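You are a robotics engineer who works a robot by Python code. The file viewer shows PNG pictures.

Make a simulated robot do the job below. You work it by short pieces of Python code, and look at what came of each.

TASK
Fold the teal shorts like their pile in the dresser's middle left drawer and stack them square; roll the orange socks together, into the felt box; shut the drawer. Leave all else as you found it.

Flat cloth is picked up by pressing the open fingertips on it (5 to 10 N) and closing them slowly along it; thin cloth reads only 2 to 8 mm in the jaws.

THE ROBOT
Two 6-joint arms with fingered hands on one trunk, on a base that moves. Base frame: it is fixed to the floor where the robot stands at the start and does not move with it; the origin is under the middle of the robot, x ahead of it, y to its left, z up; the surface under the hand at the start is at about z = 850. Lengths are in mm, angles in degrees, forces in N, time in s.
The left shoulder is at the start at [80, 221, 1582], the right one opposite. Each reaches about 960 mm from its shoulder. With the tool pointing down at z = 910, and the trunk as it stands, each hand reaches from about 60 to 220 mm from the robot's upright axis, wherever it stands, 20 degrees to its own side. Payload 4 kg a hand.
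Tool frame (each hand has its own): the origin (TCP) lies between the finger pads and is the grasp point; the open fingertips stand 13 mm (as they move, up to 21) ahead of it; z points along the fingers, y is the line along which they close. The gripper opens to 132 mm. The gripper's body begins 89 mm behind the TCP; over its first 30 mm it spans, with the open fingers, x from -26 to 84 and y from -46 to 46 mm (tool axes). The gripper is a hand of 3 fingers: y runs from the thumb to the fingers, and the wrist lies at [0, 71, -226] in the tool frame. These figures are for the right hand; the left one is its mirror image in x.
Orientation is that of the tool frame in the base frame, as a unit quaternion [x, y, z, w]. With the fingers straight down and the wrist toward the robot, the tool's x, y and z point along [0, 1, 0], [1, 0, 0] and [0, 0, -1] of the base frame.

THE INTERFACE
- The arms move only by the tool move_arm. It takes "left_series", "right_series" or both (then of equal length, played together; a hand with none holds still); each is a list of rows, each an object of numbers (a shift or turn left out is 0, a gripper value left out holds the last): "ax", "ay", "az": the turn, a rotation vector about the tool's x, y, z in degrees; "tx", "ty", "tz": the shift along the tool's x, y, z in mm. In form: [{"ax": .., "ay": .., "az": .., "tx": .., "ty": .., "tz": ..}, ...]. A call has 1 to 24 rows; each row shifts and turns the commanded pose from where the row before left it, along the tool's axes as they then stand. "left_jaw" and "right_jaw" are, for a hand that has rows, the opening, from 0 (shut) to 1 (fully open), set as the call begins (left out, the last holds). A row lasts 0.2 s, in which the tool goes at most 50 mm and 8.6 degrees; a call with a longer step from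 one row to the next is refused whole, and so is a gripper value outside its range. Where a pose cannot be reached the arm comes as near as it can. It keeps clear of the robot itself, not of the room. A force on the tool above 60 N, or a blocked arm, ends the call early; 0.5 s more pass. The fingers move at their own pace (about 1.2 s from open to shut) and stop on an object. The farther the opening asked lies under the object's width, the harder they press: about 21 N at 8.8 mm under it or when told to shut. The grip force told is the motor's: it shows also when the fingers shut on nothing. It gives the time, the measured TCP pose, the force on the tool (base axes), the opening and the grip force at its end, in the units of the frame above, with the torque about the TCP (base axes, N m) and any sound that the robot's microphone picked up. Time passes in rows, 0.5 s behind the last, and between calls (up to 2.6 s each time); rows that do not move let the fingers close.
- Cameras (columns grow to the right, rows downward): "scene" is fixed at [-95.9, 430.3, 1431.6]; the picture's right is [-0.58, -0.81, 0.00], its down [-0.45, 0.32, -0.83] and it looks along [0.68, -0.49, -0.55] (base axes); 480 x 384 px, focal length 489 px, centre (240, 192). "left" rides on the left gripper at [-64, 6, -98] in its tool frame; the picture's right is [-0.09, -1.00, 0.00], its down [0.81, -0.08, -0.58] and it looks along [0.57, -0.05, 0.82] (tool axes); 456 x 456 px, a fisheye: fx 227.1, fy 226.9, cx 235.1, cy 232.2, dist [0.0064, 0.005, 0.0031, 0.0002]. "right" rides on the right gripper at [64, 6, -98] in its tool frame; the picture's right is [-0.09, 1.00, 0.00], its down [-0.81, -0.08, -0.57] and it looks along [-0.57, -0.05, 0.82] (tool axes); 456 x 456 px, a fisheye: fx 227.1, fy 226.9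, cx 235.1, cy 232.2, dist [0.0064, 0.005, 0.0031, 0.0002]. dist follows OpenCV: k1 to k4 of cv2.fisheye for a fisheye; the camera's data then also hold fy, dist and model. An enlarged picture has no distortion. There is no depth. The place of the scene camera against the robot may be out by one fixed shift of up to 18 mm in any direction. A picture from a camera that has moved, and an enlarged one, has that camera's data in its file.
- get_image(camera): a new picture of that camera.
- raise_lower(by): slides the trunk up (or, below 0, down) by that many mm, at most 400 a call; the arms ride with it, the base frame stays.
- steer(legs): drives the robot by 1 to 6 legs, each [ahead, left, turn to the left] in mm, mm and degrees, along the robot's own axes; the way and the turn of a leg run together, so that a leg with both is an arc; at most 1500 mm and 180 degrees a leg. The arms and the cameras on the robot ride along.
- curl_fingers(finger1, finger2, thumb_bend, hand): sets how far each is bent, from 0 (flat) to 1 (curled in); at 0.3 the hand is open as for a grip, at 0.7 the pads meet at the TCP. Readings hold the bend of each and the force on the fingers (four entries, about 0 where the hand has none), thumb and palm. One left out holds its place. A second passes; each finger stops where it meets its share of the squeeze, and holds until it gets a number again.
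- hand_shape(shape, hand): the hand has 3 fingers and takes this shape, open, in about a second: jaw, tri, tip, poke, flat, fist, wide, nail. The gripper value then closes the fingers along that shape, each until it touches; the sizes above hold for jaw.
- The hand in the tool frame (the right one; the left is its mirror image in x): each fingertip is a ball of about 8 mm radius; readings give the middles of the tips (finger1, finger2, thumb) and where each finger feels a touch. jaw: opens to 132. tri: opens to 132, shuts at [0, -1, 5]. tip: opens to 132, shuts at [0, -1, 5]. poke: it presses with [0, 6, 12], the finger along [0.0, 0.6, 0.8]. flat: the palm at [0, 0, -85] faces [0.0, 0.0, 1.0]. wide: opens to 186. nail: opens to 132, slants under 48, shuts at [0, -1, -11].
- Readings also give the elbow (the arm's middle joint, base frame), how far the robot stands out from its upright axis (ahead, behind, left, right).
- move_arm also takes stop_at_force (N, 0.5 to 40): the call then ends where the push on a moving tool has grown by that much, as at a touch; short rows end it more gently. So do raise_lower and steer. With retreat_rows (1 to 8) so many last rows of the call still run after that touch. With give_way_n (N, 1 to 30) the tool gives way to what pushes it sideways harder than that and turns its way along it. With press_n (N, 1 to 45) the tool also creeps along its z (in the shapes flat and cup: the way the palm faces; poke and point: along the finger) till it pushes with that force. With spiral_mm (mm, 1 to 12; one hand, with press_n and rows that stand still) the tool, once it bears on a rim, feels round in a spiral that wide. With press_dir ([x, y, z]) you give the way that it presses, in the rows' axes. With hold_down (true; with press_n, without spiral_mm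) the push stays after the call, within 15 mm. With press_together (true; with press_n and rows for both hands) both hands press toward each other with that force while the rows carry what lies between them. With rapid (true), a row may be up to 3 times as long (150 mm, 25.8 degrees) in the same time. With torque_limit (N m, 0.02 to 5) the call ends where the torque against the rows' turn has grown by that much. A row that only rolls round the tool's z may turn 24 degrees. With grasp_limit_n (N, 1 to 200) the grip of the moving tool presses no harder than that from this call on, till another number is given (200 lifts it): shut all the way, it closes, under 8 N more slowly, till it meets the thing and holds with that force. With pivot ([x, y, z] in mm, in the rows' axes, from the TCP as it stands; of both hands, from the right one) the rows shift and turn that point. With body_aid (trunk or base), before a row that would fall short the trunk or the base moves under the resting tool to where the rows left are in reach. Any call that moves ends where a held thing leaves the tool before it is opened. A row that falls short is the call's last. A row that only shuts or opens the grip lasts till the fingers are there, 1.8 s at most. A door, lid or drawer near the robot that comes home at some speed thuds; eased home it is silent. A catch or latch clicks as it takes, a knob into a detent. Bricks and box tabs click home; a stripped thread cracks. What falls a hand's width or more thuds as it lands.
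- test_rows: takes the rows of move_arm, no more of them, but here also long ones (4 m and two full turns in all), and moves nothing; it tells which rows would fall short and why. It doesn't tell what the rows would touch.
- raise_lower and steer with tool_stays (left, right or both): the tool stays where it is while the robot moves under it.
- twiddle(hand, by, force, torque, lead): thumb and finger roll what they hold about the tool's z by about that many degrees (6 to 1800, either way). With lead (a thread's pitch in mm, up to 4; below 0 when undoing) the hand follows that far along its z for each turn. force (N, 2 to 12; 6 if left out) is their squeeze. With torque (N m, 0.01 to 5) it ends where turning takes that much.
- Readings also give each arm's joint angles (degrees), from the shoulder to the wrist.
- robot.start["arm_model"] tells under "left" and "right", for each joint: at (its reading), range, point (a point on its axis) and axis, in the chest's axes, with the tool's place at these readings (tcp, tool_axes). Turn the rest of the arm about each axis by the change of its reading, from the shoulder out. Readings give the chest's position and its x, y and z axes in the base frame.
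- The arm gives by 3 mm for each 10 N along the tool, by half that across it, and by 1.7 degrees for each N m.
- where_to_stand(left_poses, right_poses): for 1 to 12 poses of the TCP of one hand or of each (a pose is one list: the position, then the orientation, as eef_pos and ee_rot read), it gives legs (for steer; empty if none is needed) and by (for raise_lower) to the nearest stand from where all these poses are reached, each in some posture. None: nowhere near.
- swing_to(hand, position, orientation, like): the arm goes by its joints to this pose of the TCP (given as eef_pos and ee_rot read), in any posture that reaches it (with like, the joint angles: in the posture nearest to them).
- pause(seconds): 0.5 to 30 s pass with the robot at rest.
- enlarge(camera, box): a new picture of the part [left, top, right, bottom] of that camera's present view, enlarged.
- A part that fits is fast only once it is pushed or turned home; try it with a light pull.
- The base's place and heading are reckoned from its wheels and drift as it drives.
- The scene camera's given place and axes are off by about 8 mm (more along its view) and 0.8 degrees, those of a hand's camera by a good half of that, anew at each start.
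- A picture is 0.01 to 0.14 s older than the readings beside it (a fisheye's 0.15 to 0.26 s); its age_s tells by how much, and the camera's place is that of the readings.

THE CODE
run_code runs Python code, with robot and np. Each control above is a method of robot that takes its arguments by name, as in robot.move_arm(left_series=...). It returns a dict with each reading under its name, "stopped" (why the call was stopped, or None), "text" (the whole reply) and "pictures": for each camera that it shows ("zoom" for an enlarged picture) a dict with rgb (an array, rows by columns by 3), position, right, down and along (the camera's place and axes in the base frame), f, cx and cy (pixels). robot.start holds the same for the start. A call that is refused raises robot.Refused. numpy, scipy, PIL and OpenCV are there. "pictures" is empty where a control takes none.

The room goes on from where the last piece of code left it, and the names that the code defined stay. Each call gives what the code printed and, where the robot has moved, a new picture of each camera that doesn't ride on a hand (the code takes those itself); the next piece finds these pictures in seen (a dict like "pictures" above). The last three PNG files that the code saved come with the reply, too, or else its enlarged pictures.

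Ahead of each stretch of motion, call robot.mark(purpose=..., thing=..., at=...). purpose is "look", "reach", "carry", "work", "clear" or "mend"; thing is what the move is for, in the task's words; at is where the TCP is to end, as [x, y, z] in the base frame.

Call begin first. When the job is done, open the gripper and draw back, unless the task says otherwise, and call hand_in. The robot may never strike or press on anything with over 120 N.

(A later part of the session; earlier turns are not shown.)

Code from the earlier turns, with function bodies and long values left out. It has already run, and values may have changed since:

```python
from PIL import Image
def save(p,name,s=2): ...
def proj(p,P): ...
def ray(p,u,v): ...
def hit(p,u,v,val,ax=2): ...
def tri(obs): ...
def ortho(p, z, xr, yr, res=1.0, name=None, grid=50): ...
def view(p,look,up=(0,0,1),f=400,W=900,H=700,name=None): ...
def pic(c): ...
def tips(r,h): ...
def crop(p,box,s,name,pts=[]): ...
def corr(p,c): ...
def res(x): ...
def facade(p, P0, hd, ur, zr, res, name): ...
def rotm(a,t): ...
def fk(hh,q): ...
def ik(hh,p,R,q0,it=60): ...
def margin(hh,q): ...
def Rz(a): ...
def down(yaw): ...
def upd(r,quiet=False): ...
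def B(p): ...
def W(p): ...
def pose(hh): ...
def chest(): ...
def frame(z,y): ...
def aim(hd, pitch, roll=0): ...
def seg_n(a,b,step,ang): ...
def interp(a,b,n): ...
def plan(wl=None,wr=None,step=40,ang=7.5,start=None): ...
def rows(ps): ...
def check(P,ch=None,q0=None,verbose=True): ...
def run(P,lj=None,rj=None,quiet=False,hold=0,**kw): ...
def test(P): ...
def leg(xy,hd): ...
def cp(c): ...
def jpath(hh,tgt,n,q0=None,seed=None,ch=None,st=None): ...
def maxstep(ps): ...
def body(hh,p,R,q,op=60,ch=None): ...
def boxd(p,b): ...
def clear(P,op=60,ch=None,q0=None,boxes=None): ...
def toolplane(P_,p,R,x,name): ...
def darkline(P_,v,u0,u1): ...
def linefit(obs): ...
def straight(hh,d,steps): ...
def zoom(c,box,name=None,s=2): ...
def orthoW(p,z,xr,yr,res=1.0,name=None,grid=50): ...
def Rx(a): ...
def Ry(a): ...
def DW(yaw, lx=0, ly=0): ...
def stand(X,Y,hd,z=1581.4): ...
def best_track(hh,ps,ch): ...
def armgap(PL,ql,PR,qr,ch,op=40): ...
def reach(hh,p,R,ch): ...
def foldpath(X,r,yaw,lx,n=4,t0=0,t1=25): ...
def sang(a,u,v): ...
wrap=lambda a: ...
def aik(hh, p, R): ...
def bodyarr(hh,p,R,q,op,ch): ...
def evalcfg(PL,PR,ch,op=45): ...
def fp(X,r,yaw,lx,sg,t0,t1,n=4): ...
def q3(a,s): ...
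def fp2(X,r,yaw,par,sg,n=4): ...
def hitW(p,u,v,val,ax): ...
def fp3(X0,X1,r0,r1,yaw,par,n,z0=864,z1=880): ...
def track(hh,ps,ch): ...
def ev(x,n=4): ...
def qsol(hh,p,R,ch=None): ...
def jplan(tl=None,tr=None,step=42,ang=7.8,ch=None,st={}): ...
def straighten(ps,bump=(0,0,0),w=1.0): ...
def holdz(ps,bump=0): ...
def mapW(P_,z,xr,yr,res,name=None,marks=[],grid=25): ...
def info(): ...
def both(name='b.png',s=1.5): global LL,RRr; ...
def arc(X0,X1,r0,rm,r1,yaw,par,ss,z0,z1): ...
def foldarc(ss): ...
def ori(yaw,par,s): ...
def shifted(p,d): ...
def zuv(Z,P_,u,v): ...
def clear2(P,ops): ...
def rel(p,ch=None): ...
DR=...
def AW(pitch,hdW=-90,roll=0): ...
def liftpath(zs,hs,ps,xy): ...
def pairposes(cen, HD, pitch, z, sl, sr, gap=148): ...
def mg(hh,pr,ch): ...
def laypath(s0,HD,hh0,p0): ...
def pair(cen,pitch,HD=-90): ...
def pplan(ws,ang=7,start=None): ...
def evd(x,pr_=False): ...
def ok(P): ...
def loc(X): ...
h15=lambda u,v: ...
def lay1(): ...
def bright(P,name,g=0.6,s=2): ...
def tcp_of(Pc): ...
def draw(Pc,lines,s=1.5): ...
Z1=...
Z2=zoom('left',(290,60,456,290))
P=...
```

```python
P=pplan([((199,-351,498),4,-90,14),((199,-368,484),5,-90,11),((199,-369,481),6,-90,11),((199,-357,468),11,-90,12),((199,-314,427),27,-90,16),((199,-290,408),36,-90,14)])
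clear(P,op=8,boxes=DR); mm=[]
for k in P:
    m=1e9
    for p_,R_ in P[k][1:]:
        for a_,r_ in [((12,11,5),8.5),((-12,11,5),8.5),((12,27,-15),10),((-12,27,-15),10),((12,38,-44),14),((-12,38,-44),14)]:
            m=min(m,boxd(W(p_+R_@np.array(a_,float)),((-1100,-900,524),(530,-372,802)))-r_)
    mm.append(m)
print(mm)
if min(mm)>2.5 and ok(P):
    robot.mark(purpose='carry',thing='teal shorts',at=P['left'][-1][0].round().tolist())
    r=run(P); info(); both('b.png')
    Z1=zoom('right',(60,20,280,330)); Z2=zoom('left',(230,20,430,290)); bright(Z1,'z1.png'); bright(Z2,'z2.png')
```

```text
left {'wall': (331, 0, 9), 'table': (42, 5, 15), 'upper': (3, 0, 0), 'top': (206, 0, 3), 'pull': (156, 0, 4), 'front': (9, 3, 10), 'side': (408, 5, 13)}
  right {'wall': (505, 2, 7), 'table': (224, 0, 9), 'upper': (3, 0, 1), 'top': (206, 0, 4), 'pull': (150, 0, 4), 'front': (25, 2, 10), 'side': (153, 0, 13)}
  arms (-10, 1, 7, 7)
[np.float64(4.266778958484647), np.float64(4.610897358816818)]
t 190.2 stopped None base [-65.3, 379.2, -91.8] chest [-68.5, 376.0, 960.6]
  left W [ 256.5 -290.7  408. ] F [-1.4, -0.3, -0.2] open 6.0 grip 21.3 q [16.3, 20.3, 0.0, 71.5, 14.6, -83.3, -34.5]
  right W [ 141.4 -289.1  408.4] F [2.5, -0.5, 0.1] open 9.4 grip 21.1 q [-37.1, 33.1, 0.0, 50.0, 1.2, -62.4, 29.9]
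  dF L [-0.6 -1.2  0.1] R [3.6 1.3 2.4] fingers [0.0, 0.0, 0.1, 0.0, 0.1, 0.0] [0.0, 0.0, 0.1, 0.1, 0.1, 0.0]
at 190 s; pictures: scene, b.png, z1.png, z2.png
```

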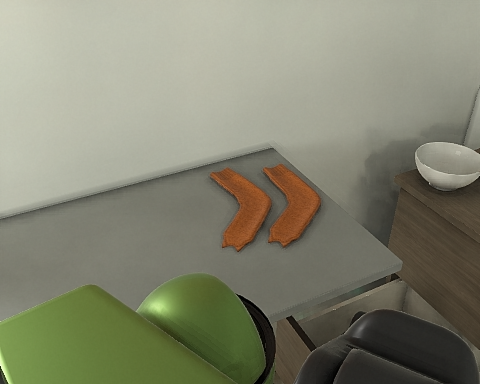

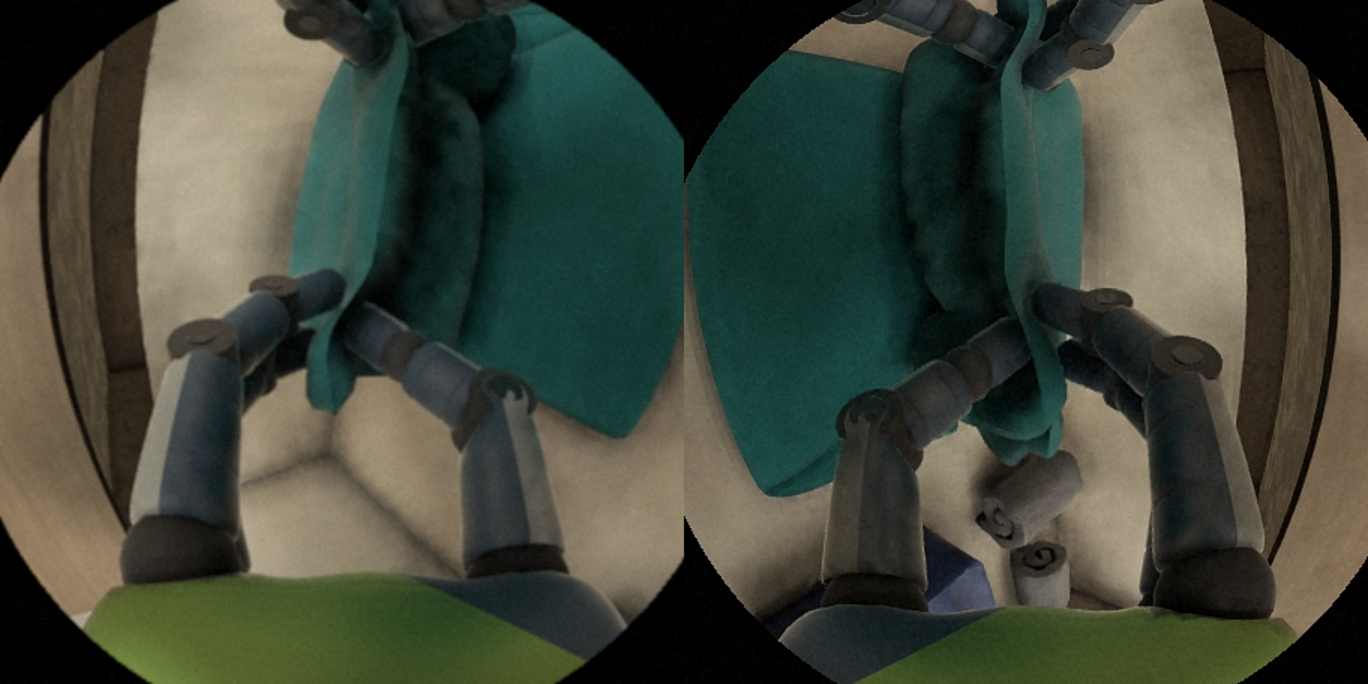

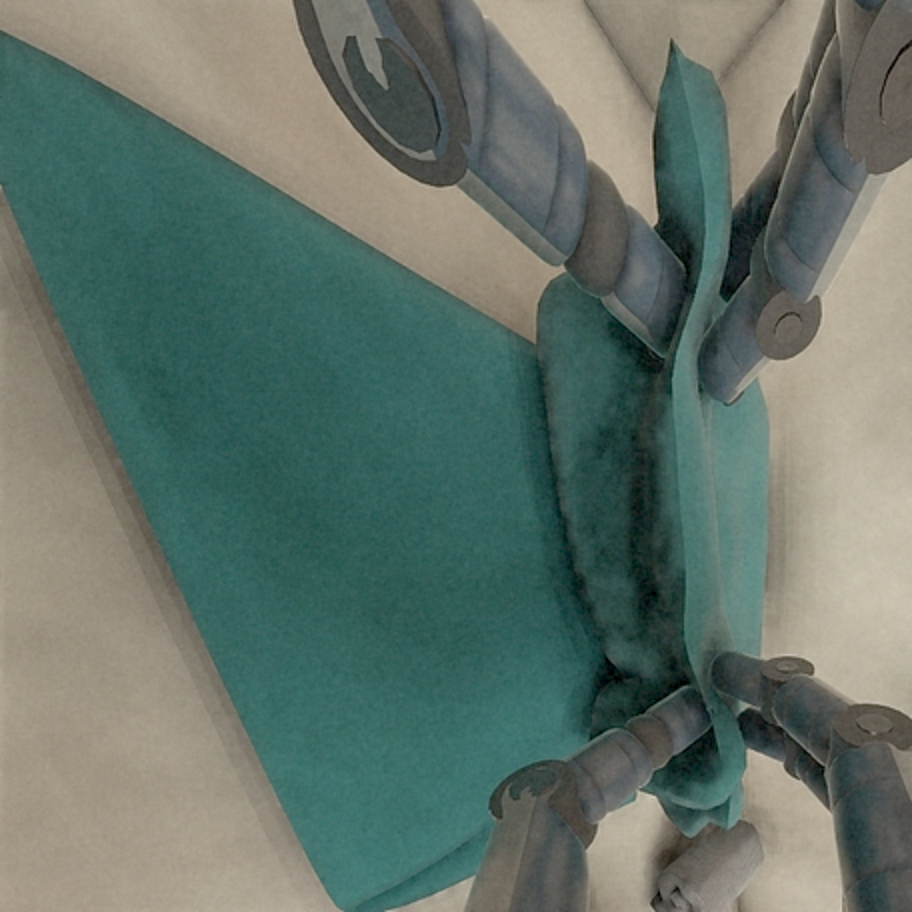

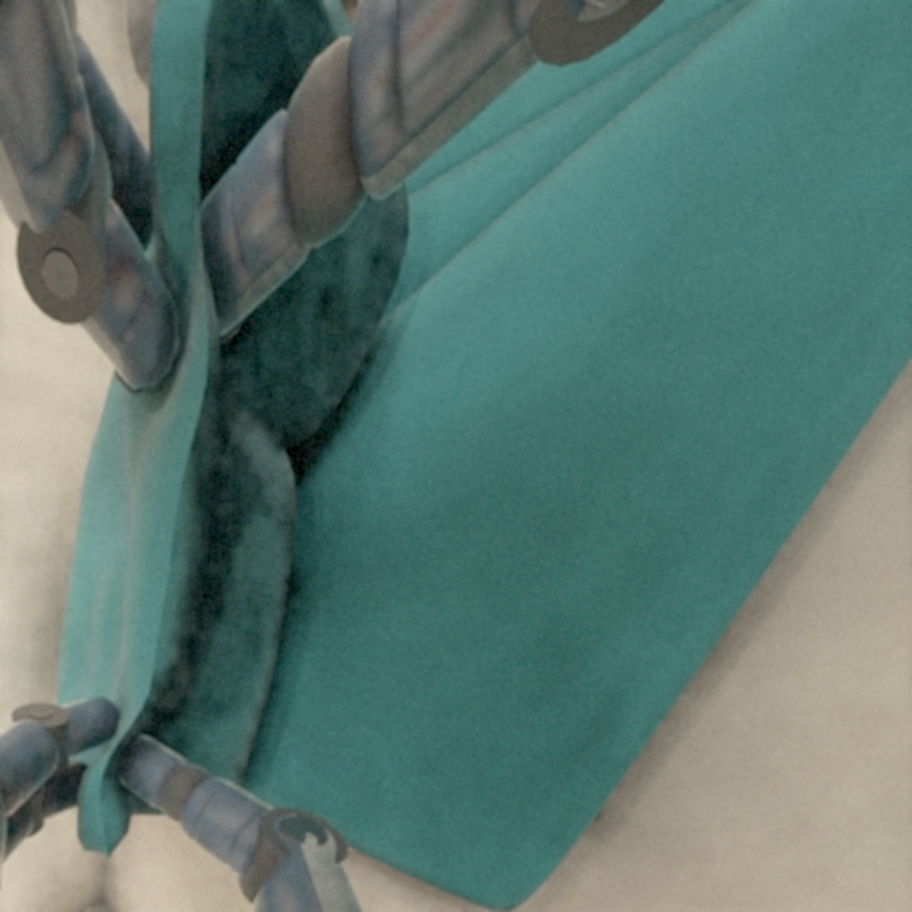

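```python
for nm,(u,v) in {'far':(768,500),'far L':(765,410),'far R':(760,650),'belly':(565,520),'belly L':(538,340),'belly R':(592,720)}.items():
    print(nm,[tuple(int(x) for x in hitW(Z1,u/2,v/2,z,2)[:2]) for z in (333,345,360,380)])
for nm,(a_,b_) in {'notch':((610,662),(290,447)),'far L':((762,402),(58,705))}.items():
    X,e=tri([(Z1,a_[0]/2,a_[1]/2),(Z2,b_[0]/2,b_[1]/2)]); print(nm,W(X).round(),np.round(e,1))
I=mapW(LL,340,(0,340),(-450,-130),0.5); J=mapW(RRr,340,(0,340),(-450,-130),0.5)
a=np.hstack([np.array(I),np.array(J)]); Image.fromarray((255*(a/255.)**0.65).astype(np.uint8)).save('m0.png')
```

```text
far [(271, -493), (263, -469), (253, -439), (239, -399)]
far L [(336, -494), (323, -470), (306, -440), (284, -400)]
far R [(147, -464), (148, -442), (151, -415), (154, -379)]
belly [(222, -294), (218, -286), (212, -277), (205, -264)]
belly L [(287, -297), (278, -289), (266, -279), (250, -266)]
belly R [(131, -289), (134, -281), (138, -272), (143, -260)]
notch [ 160. -286.  362.] [1.7 1.7]
far L [ 244. -324.  419.] [1. 1.]
at 190 s; pictures: m0.png
```

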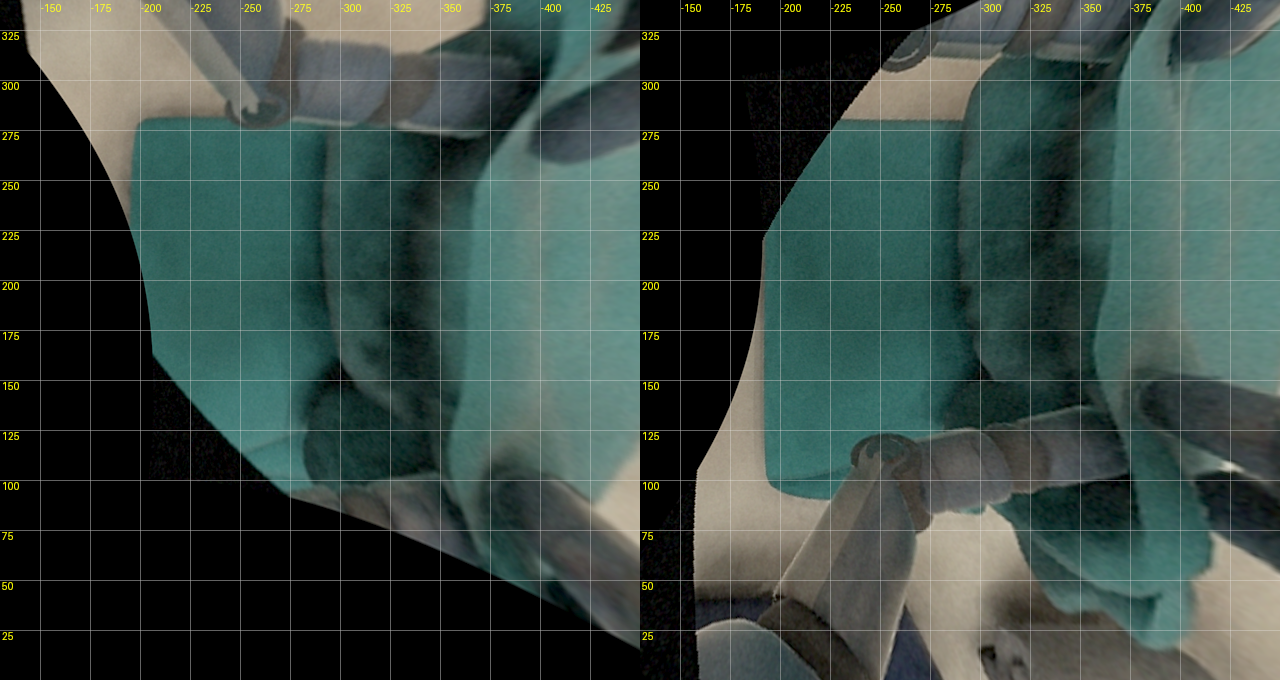

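```python
P=pplan([((199,-262,392),46,-90,12),((199,-238,372),55,-90,12)])
check(P); clear(P,op=8,boxes=DR)
if ok(P):
    robot.mark(purpose='carry',thing='teal shorts',at=P['left'][-1][0].round().tolist())
    r=run(P); info(); both('b.png')
    Z1=zoom('right',(130,20,400,330)); Z2=zoom('left',(80,20,380,290)); bright(Z1,'z1.png'); bright(Z2,'z2.png')
```

```text
left rows 6 err 0.1 margin 17 jump 3 end q [ 15.6  23.8   0.   65.6   7.  -98.  -31.1] min|j6| 83
  right rows 6 err 0.1 margin 41 jump 3 end q [-35.8  37.    0.   42.6  15.5 -73.3  27.7] min|j6| 61
  left {'wall': (333, 2, 9), 'table': (41, 5, 15), 'upper': (97, 0, 3), 'top': (205, 6, 9), 'pull': (181, 6, 9), 'front': (23, 0, 10), 'side': (408, 0, 13)}
  right {'wall': (505, 0, 7), 'table': (229, 2, 9), 'upper': (98, 0, 4), 'top': (209, 5, 9), 'pull': (167, 6, 9), 'front': (36, 0, 10), 'side': (156, 0, 13)}
  arms (-11, 0, 7, 7)
t 191.9 stopped None base [-65.2, 379.2, -91.8] chest [-68.5, 375.9, 960.6]
  left W [ 256.3 -238.3  371.5] F [-0.5, -1.2, 0.0] open 6.0 grip 21.0 q [15.6, 22.8, 0.0, 67.5, 7.0, -98.7, -31.0]
  right W [ 141.2 -236.9  373.3] F [3.1, -0.1, 0.6] open 9.4 grip 21.0 q [-35.9, 35.7, 0.0, 45.3, 15.4, -74.7, 28.1]
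  dF L [ 0.4 -2.   0.3] R [4.2 1.7 2.9] fingers [0.0, 0.0, 0.0, 0.0, 0.0, 0.0] [0.1, 0.1, 0.0, 0.0, 0.1, 0.0]
at 192 s; pictures: scene, b.png, z1.png, z2.png
```

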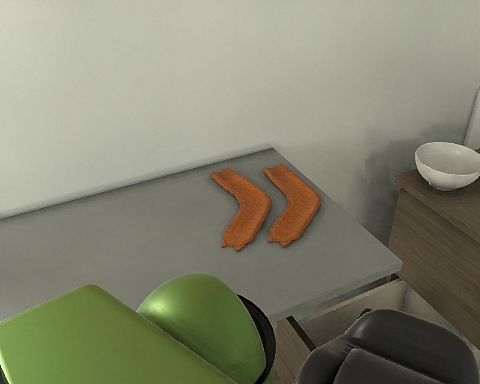

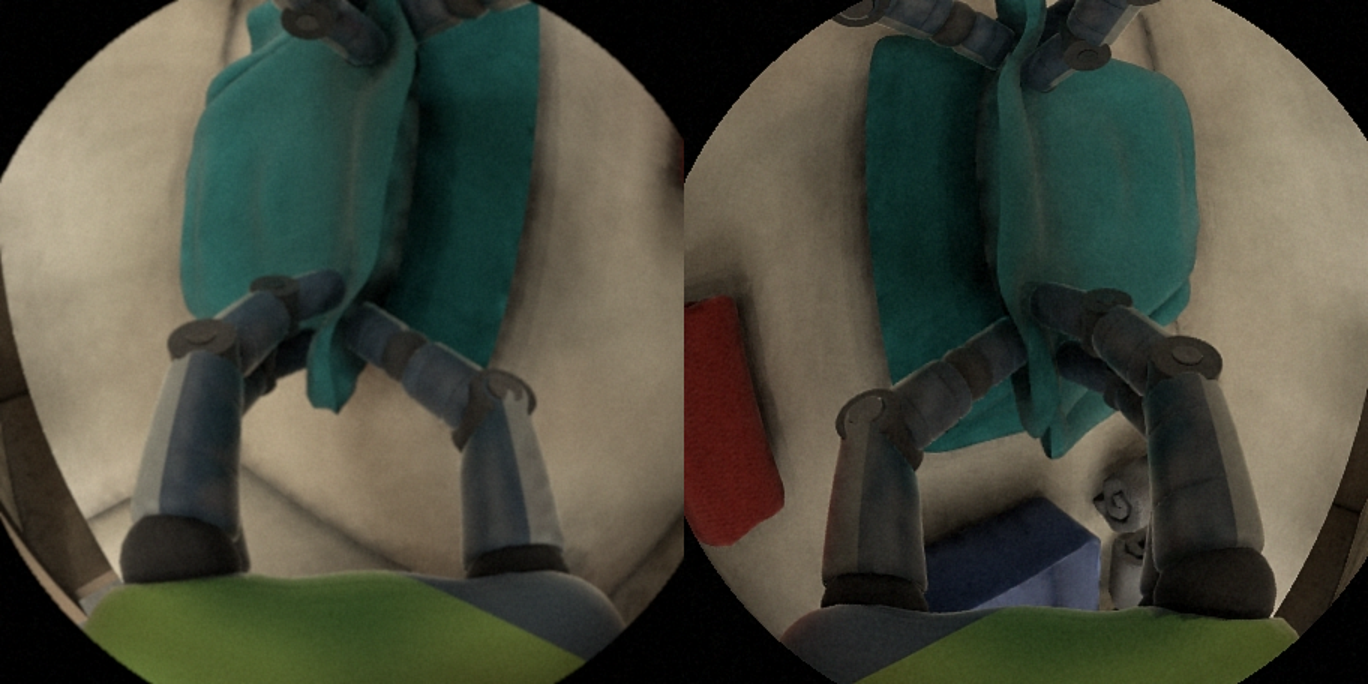

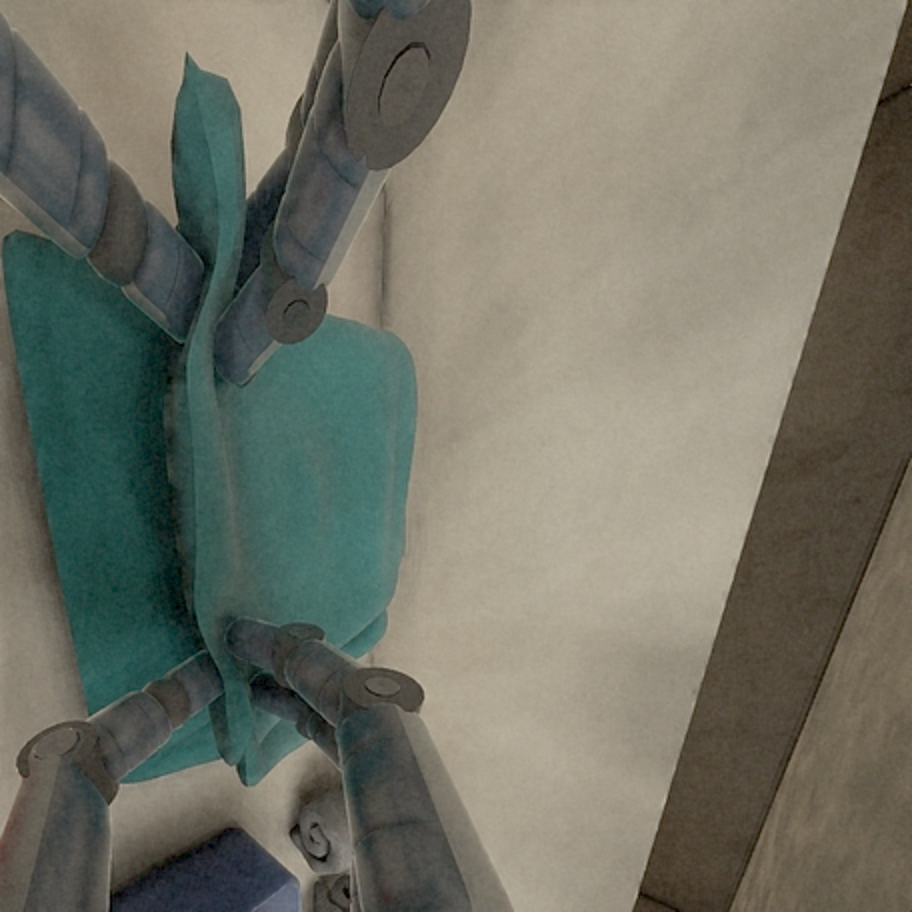

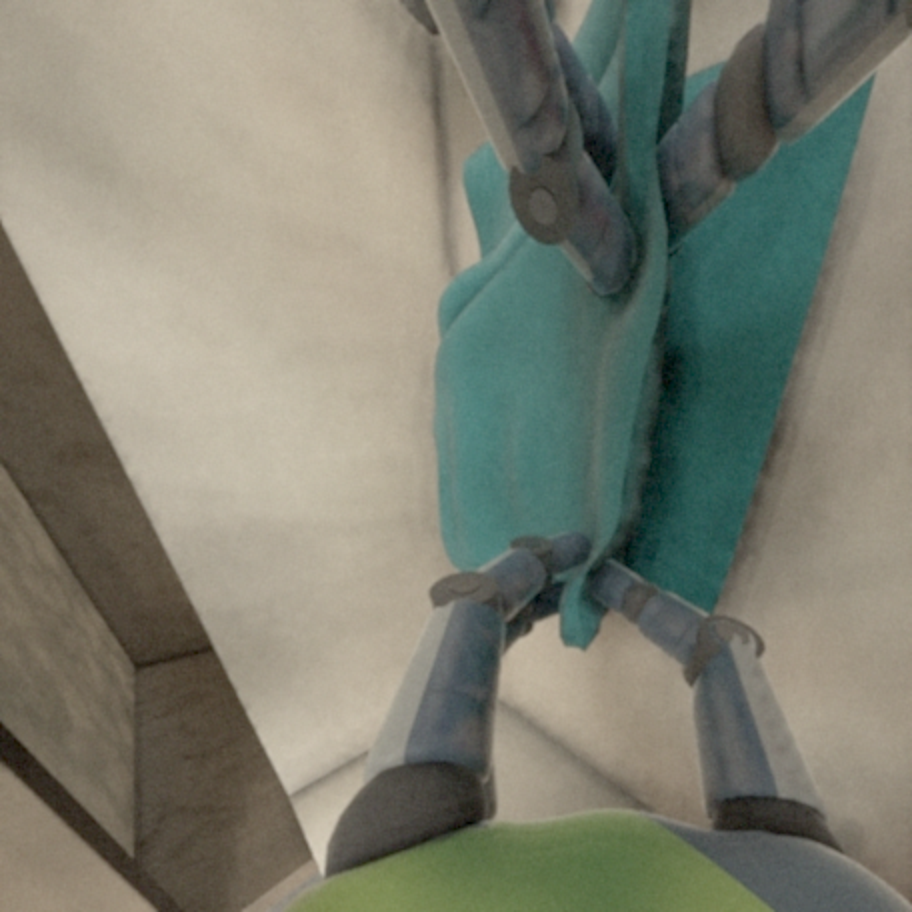

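```python
Z3=zoom('right',(240,30,360,230)); Z4=zoom('left',(105,30,235,220)); bright(Z3,'z1.png'); bright(Z4,'z2.png')
I=mapW(LL,350,(0,340),(-450,-130),0.5); J=mapW(RRr,350,(0,340),(-450,-130),0.5)
a=np.hstack([np.array(I),np.array(J)]); Image.fromarray((255*(a/255.)**0.65).astype(np.uint8)).save('m0.png')
```

```text
at 192 s; pictures: z1.png, z2.png, m0.png
```

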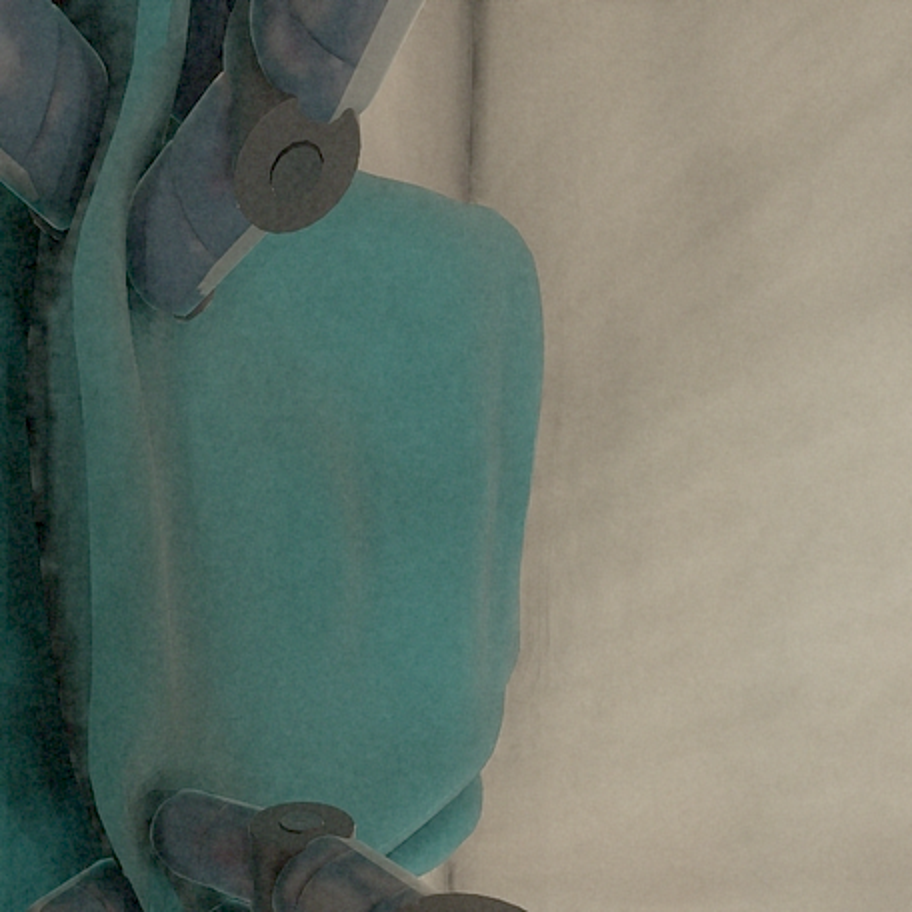

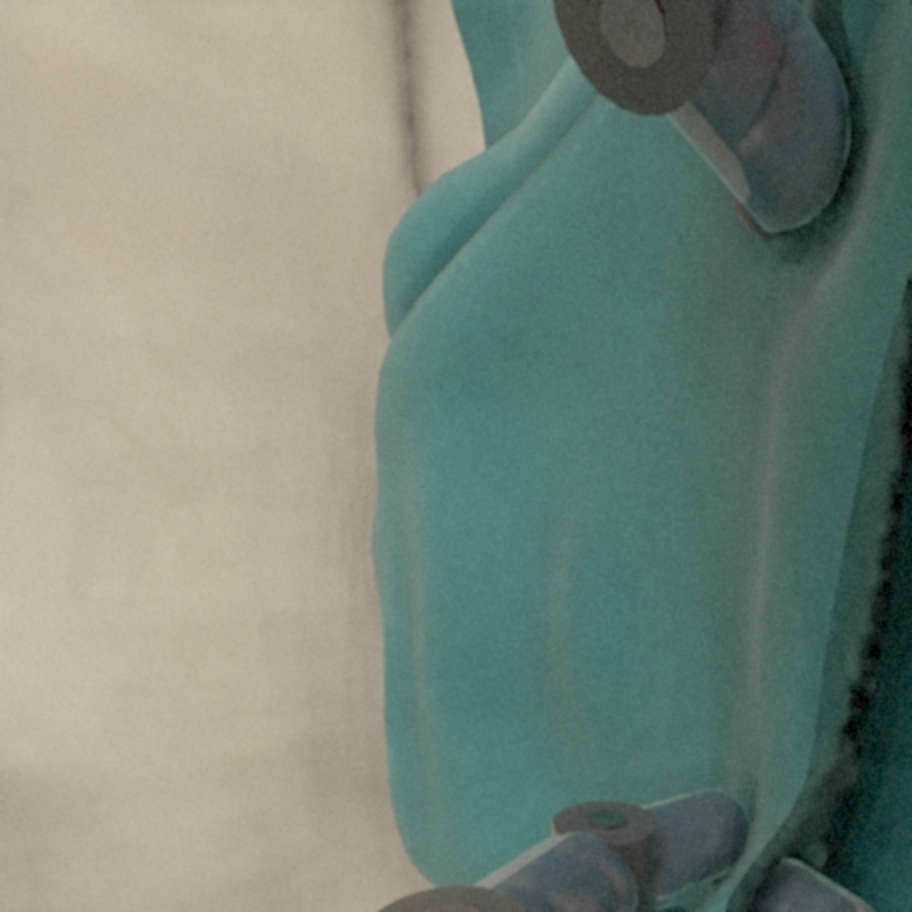

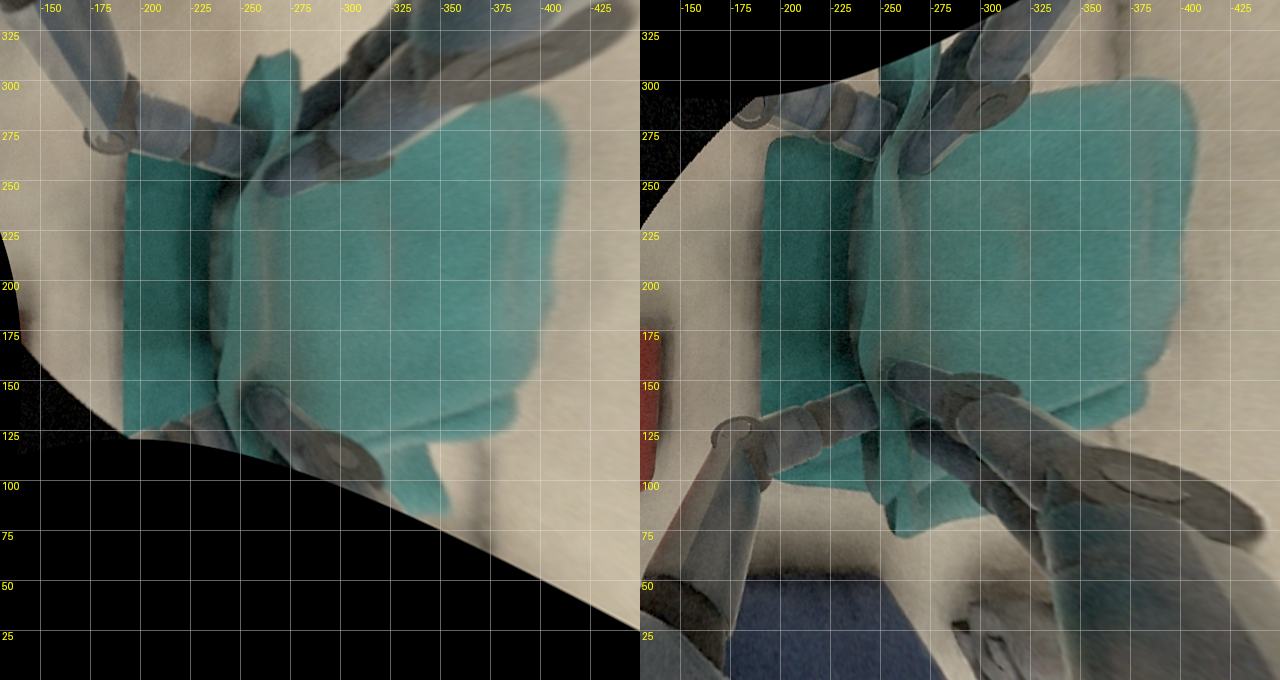

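```python
P=pplan([((199,-226,364),58,-90,8),((199,-216,356),60,-90,8)])
check(P)
if ok(P):
    robot.mark(purpose='carry',thing='teal shorts',at=P['left'][-1][0].round().tolist())
    r=run(P); info(); both('b.png')
    Z3=zoom('right',(240,30,380,230)); bright(Z3,'z1.png')
    I=mapW(LL,350,(0,340),(-450,-130),0.5); J=mapW(RRr,350,(0,340),(-450,-130),0.5)
    a=np.hstack([np.array(I),np.array(J)]); Image.fromarray((255*(a/255.)**0.65).astype(np.uint8)).save('m0.png')
    print(W(LL['position']),W(RRr['position']))
```

```text
left rows 4 err 0.1 margin 14 jump 1 end q [  15.7   23.6    0.    64.1    5.  -100.9  -30.8] min|j6| 98
  right rows 4 err 0.2 margin 38 jump 1 end q [-36.   37.3   0.   40.2  18.9 -74.9  27.7] min|j6| 74
t 193.3 stopped None base [-65.3, 379.2, -91.8] chest [-68.6, 376.1, 960.6]
  left W [ 256.9 -217.3  355.6] F [0.2, -2.3, 2.5] open 5.8 grip 21.1 q [15.8, 22.8, 0.0, 65.6, 5.2, -101.3, -30.9]
  right W [ 141.6 -215.6  356.6] F [3.1, -1.2, 2.0] open 9.2 grip 20.7 q [-36.2, 36.2, 0.0, 42.5, 18.7, -75.8, 28.2]
  dF L [ 1.3 -2.9  2.8] R [4.4 0.7 4.3] fingers [0.0, 0.0, 0.0, 0.0, 0.1, 0.1] [0.1, 0.0, 0.0, 0.0, 0.0, 0.0]
[ 217.3 -164.4  459.6] [ 170.2 -162.6  461.3]
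at 194 s; pictures: scene, b.png, z1.png, m0.png
```

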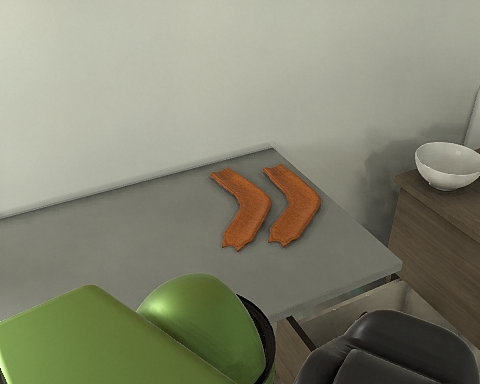

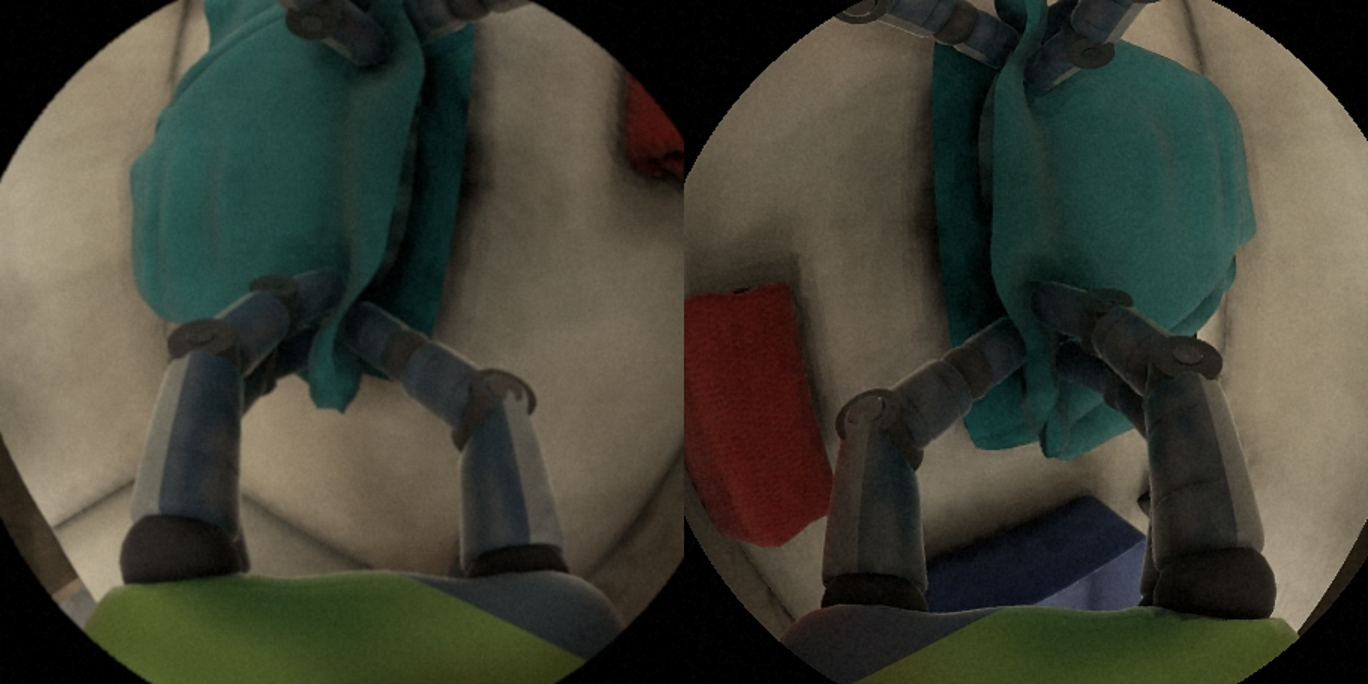

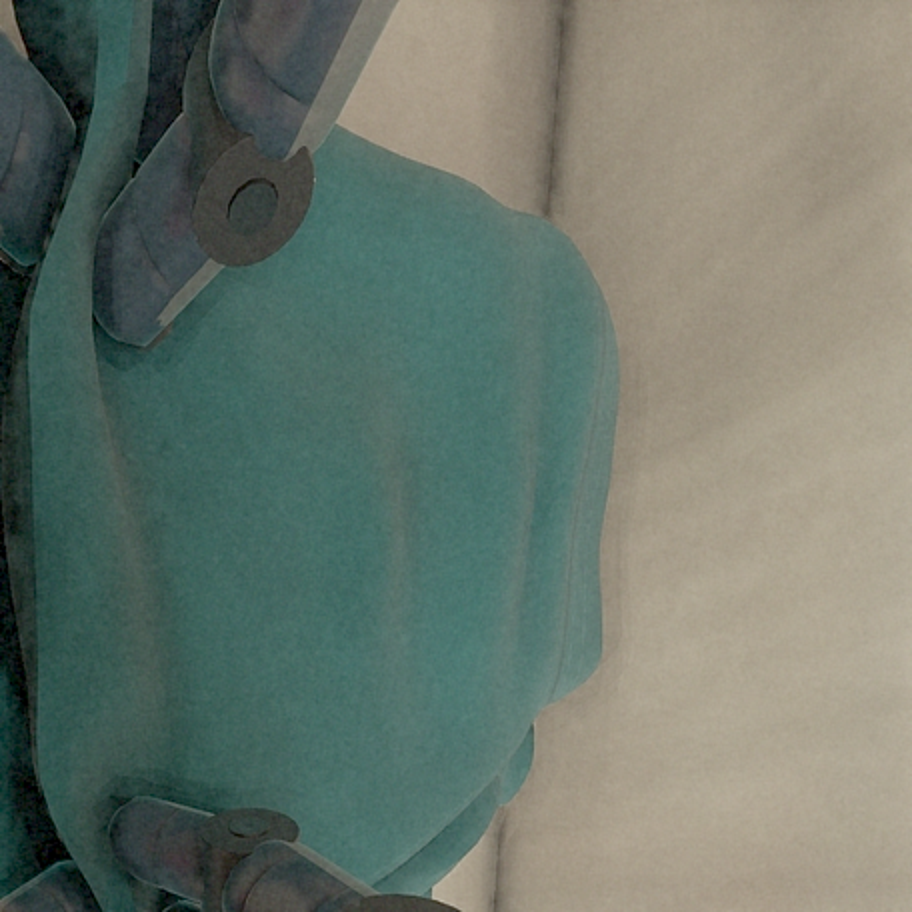

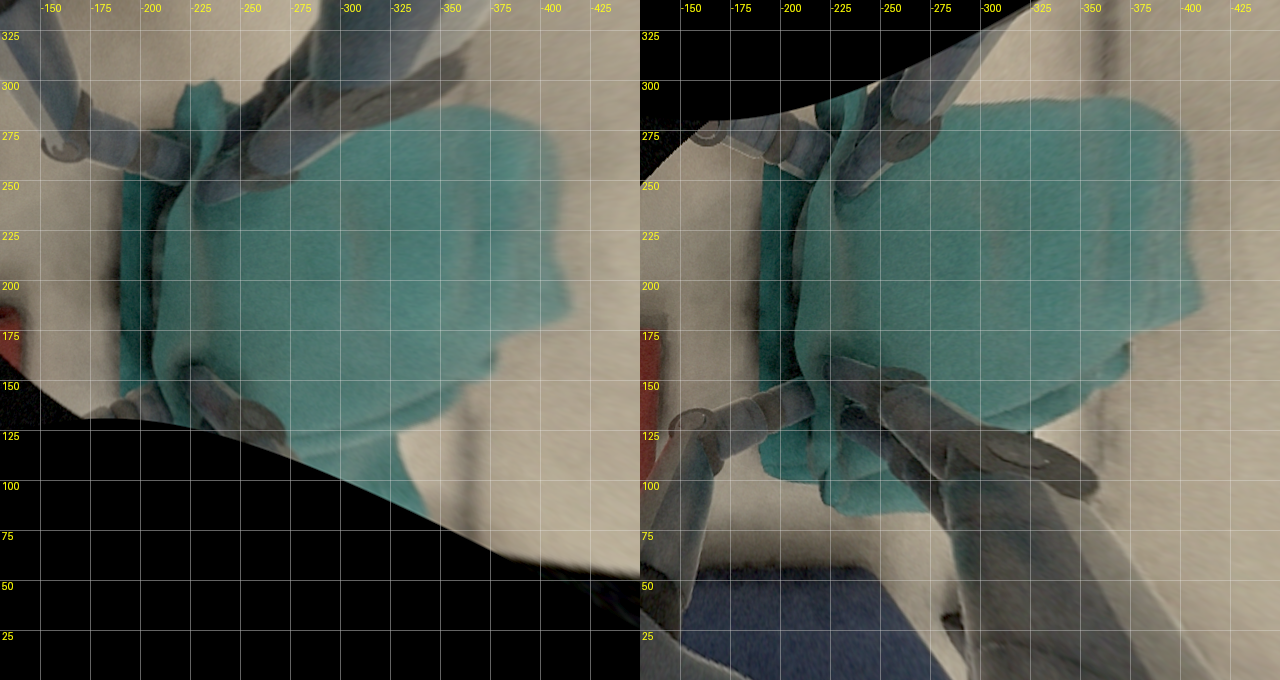

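```python
P=pplan([((199,-217,360),60,-90,2),((199,-216,365),60,-90,3),((199,-207,388),59,-90,12),((199,-200,440),55,-90,26)])
check(P); clear(P,op=30,boxes=DR)
if ok(P):
    robot.mark(purpose='clear',thing='teal shorts',at=P['left'][-1][0].round().tolist())
    r=run(P,lj=30/132,rj=32/132); info(); both('b.png')
    I=mapW(LL,345,(0,340),(-450,-130),0.5); J=mapW(RRr,345,(0,340),(-450,-130),0.5)
    a=np.hstack([np.array(I),np.array(J)]); Image.fromarray((255*(a/255.)**0.65).astype(np.uint8)).save('m0.png')
    print(W(LL['position']),W(RRr['position']))
```

```text
left rows 11 err 0.2 margin 3 jump 4 end q [  17.4   17.9    0.    85.6    7.2 -112.3  -31.1] min|j6| 101
  right rows 11 err 0.3 margin 26 jump 5 end q [-38.5  28.9   0.   67.7  14.5 -89.1  34.8] min|j6| 75
  left {'wall': (333, 0, 9), 'table': (41, 0, 15), 'upper': (143, 3, 9), 'top': (196, 11, 9), 'pull': (183, 7, 9), 'front': (21, 0, 10), 'side': (408, 0, 13)}
  right {'wall': (505, 0, 7), 'table': (182, 11, 9), 'upper': (143, 2, 9), 'top': (198, 11, 9), 'pull': (168, 9, 9), 'front': (33, 11, 6), 'side': (152, 9, 13)}
  arms (-10, 0, 7, 7)
t 199.2 stopped None base [-65.3, 379.2, -91.8] chest [-68.5, 376.2, 960.6]
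  left W [ 257.  -201.8  438.3] F [1.6, -0.9, -0.2] open 29.7 grip 0.0 q [17.2, 17.7, 0.0, 86.4, 7.0, -112.8, -30.7]
  right W [ 141.6 -200.3  440.5] F [1.2, 0.6, 0.5] open 31.5 grip 0.0 q [-38.6, 28.6, 0.0, 68.7, 14.3, -89.7, 34.9]
  dF L [ 2.5 -1.3  0.1] R [2.2 2.1 2.8] fingers [0.0, 0.0, 0.0, 0.0, 0.0, 0.0] [0.1, 0.0, 0.0, 0.0, 0.1, 0.0]
[ 216.5 -141.3  537.7] [ 170.4 -138.5  540. ]
at 199 s; pictures: scene, b.png, m0.png
```

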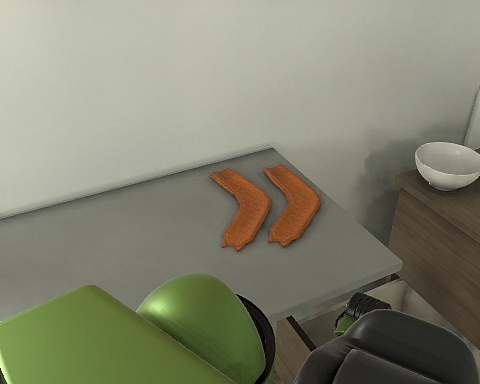

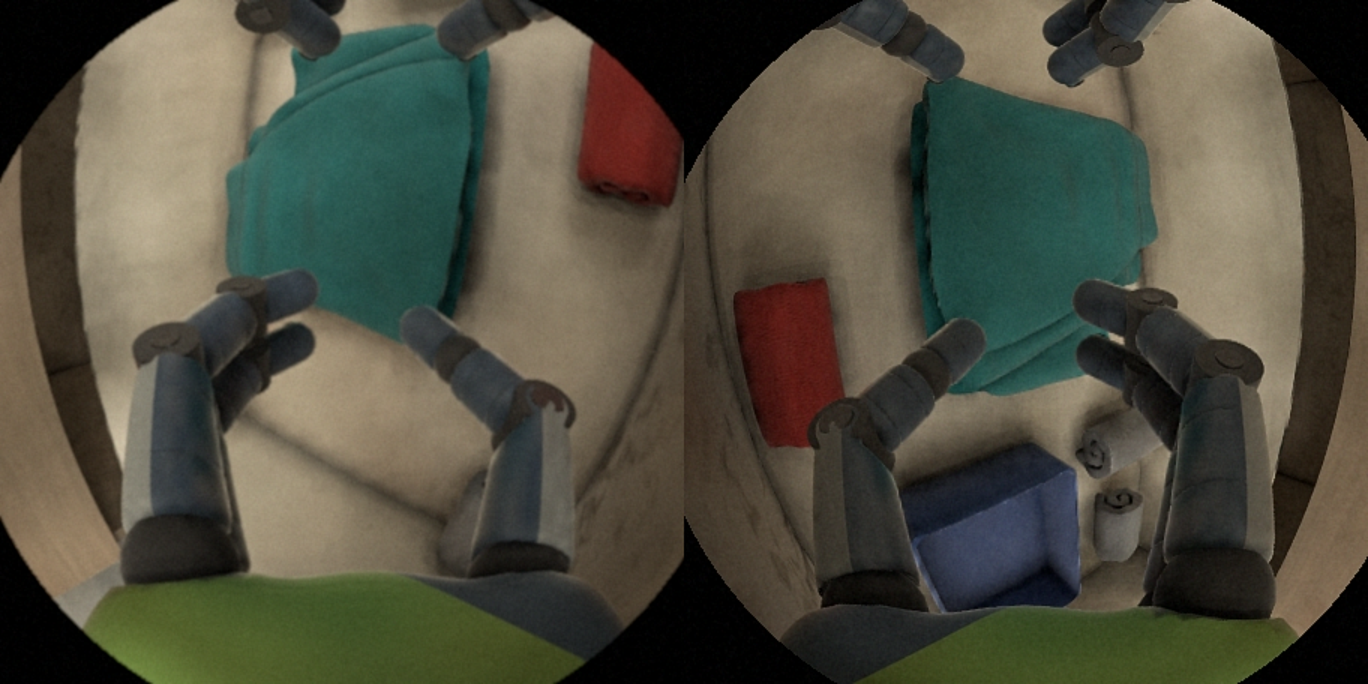

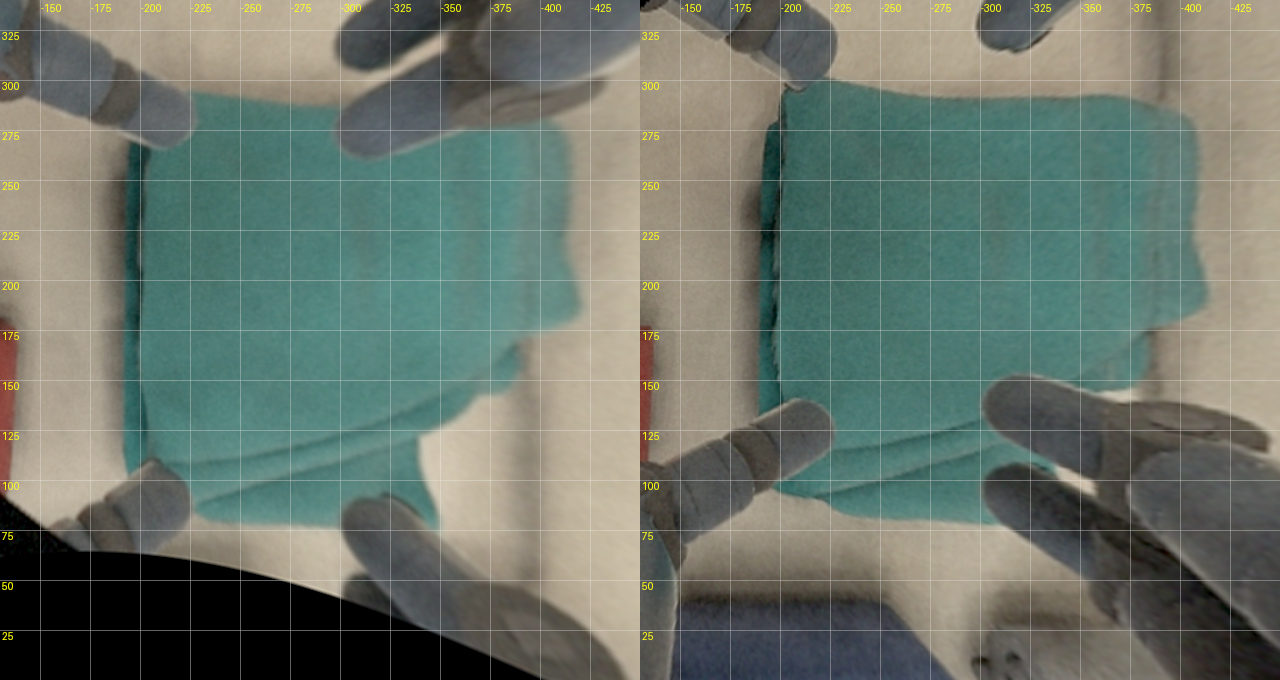

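```python
Z1=zoom('right',(140,40,330,275)); Z2=zoom('left',(140,5,340,235)); bright(Z1,'z1.png',0.65); bright(Z2,'z2.png',0.65)
I=mapW(Z2,358,(40,320),(-430,-160),0.4); J=mapW(Z1,358,(40,320),(-430,-160),0.4)
a=np.hstack([np.array(I),np.array(J)]); Image.fromarray((255*(a/255.)**0.65).astype(np.uint8)).save('m0.png')
```

```text
at 199 s; pictures: z1.png, z2.png, m0.png
```

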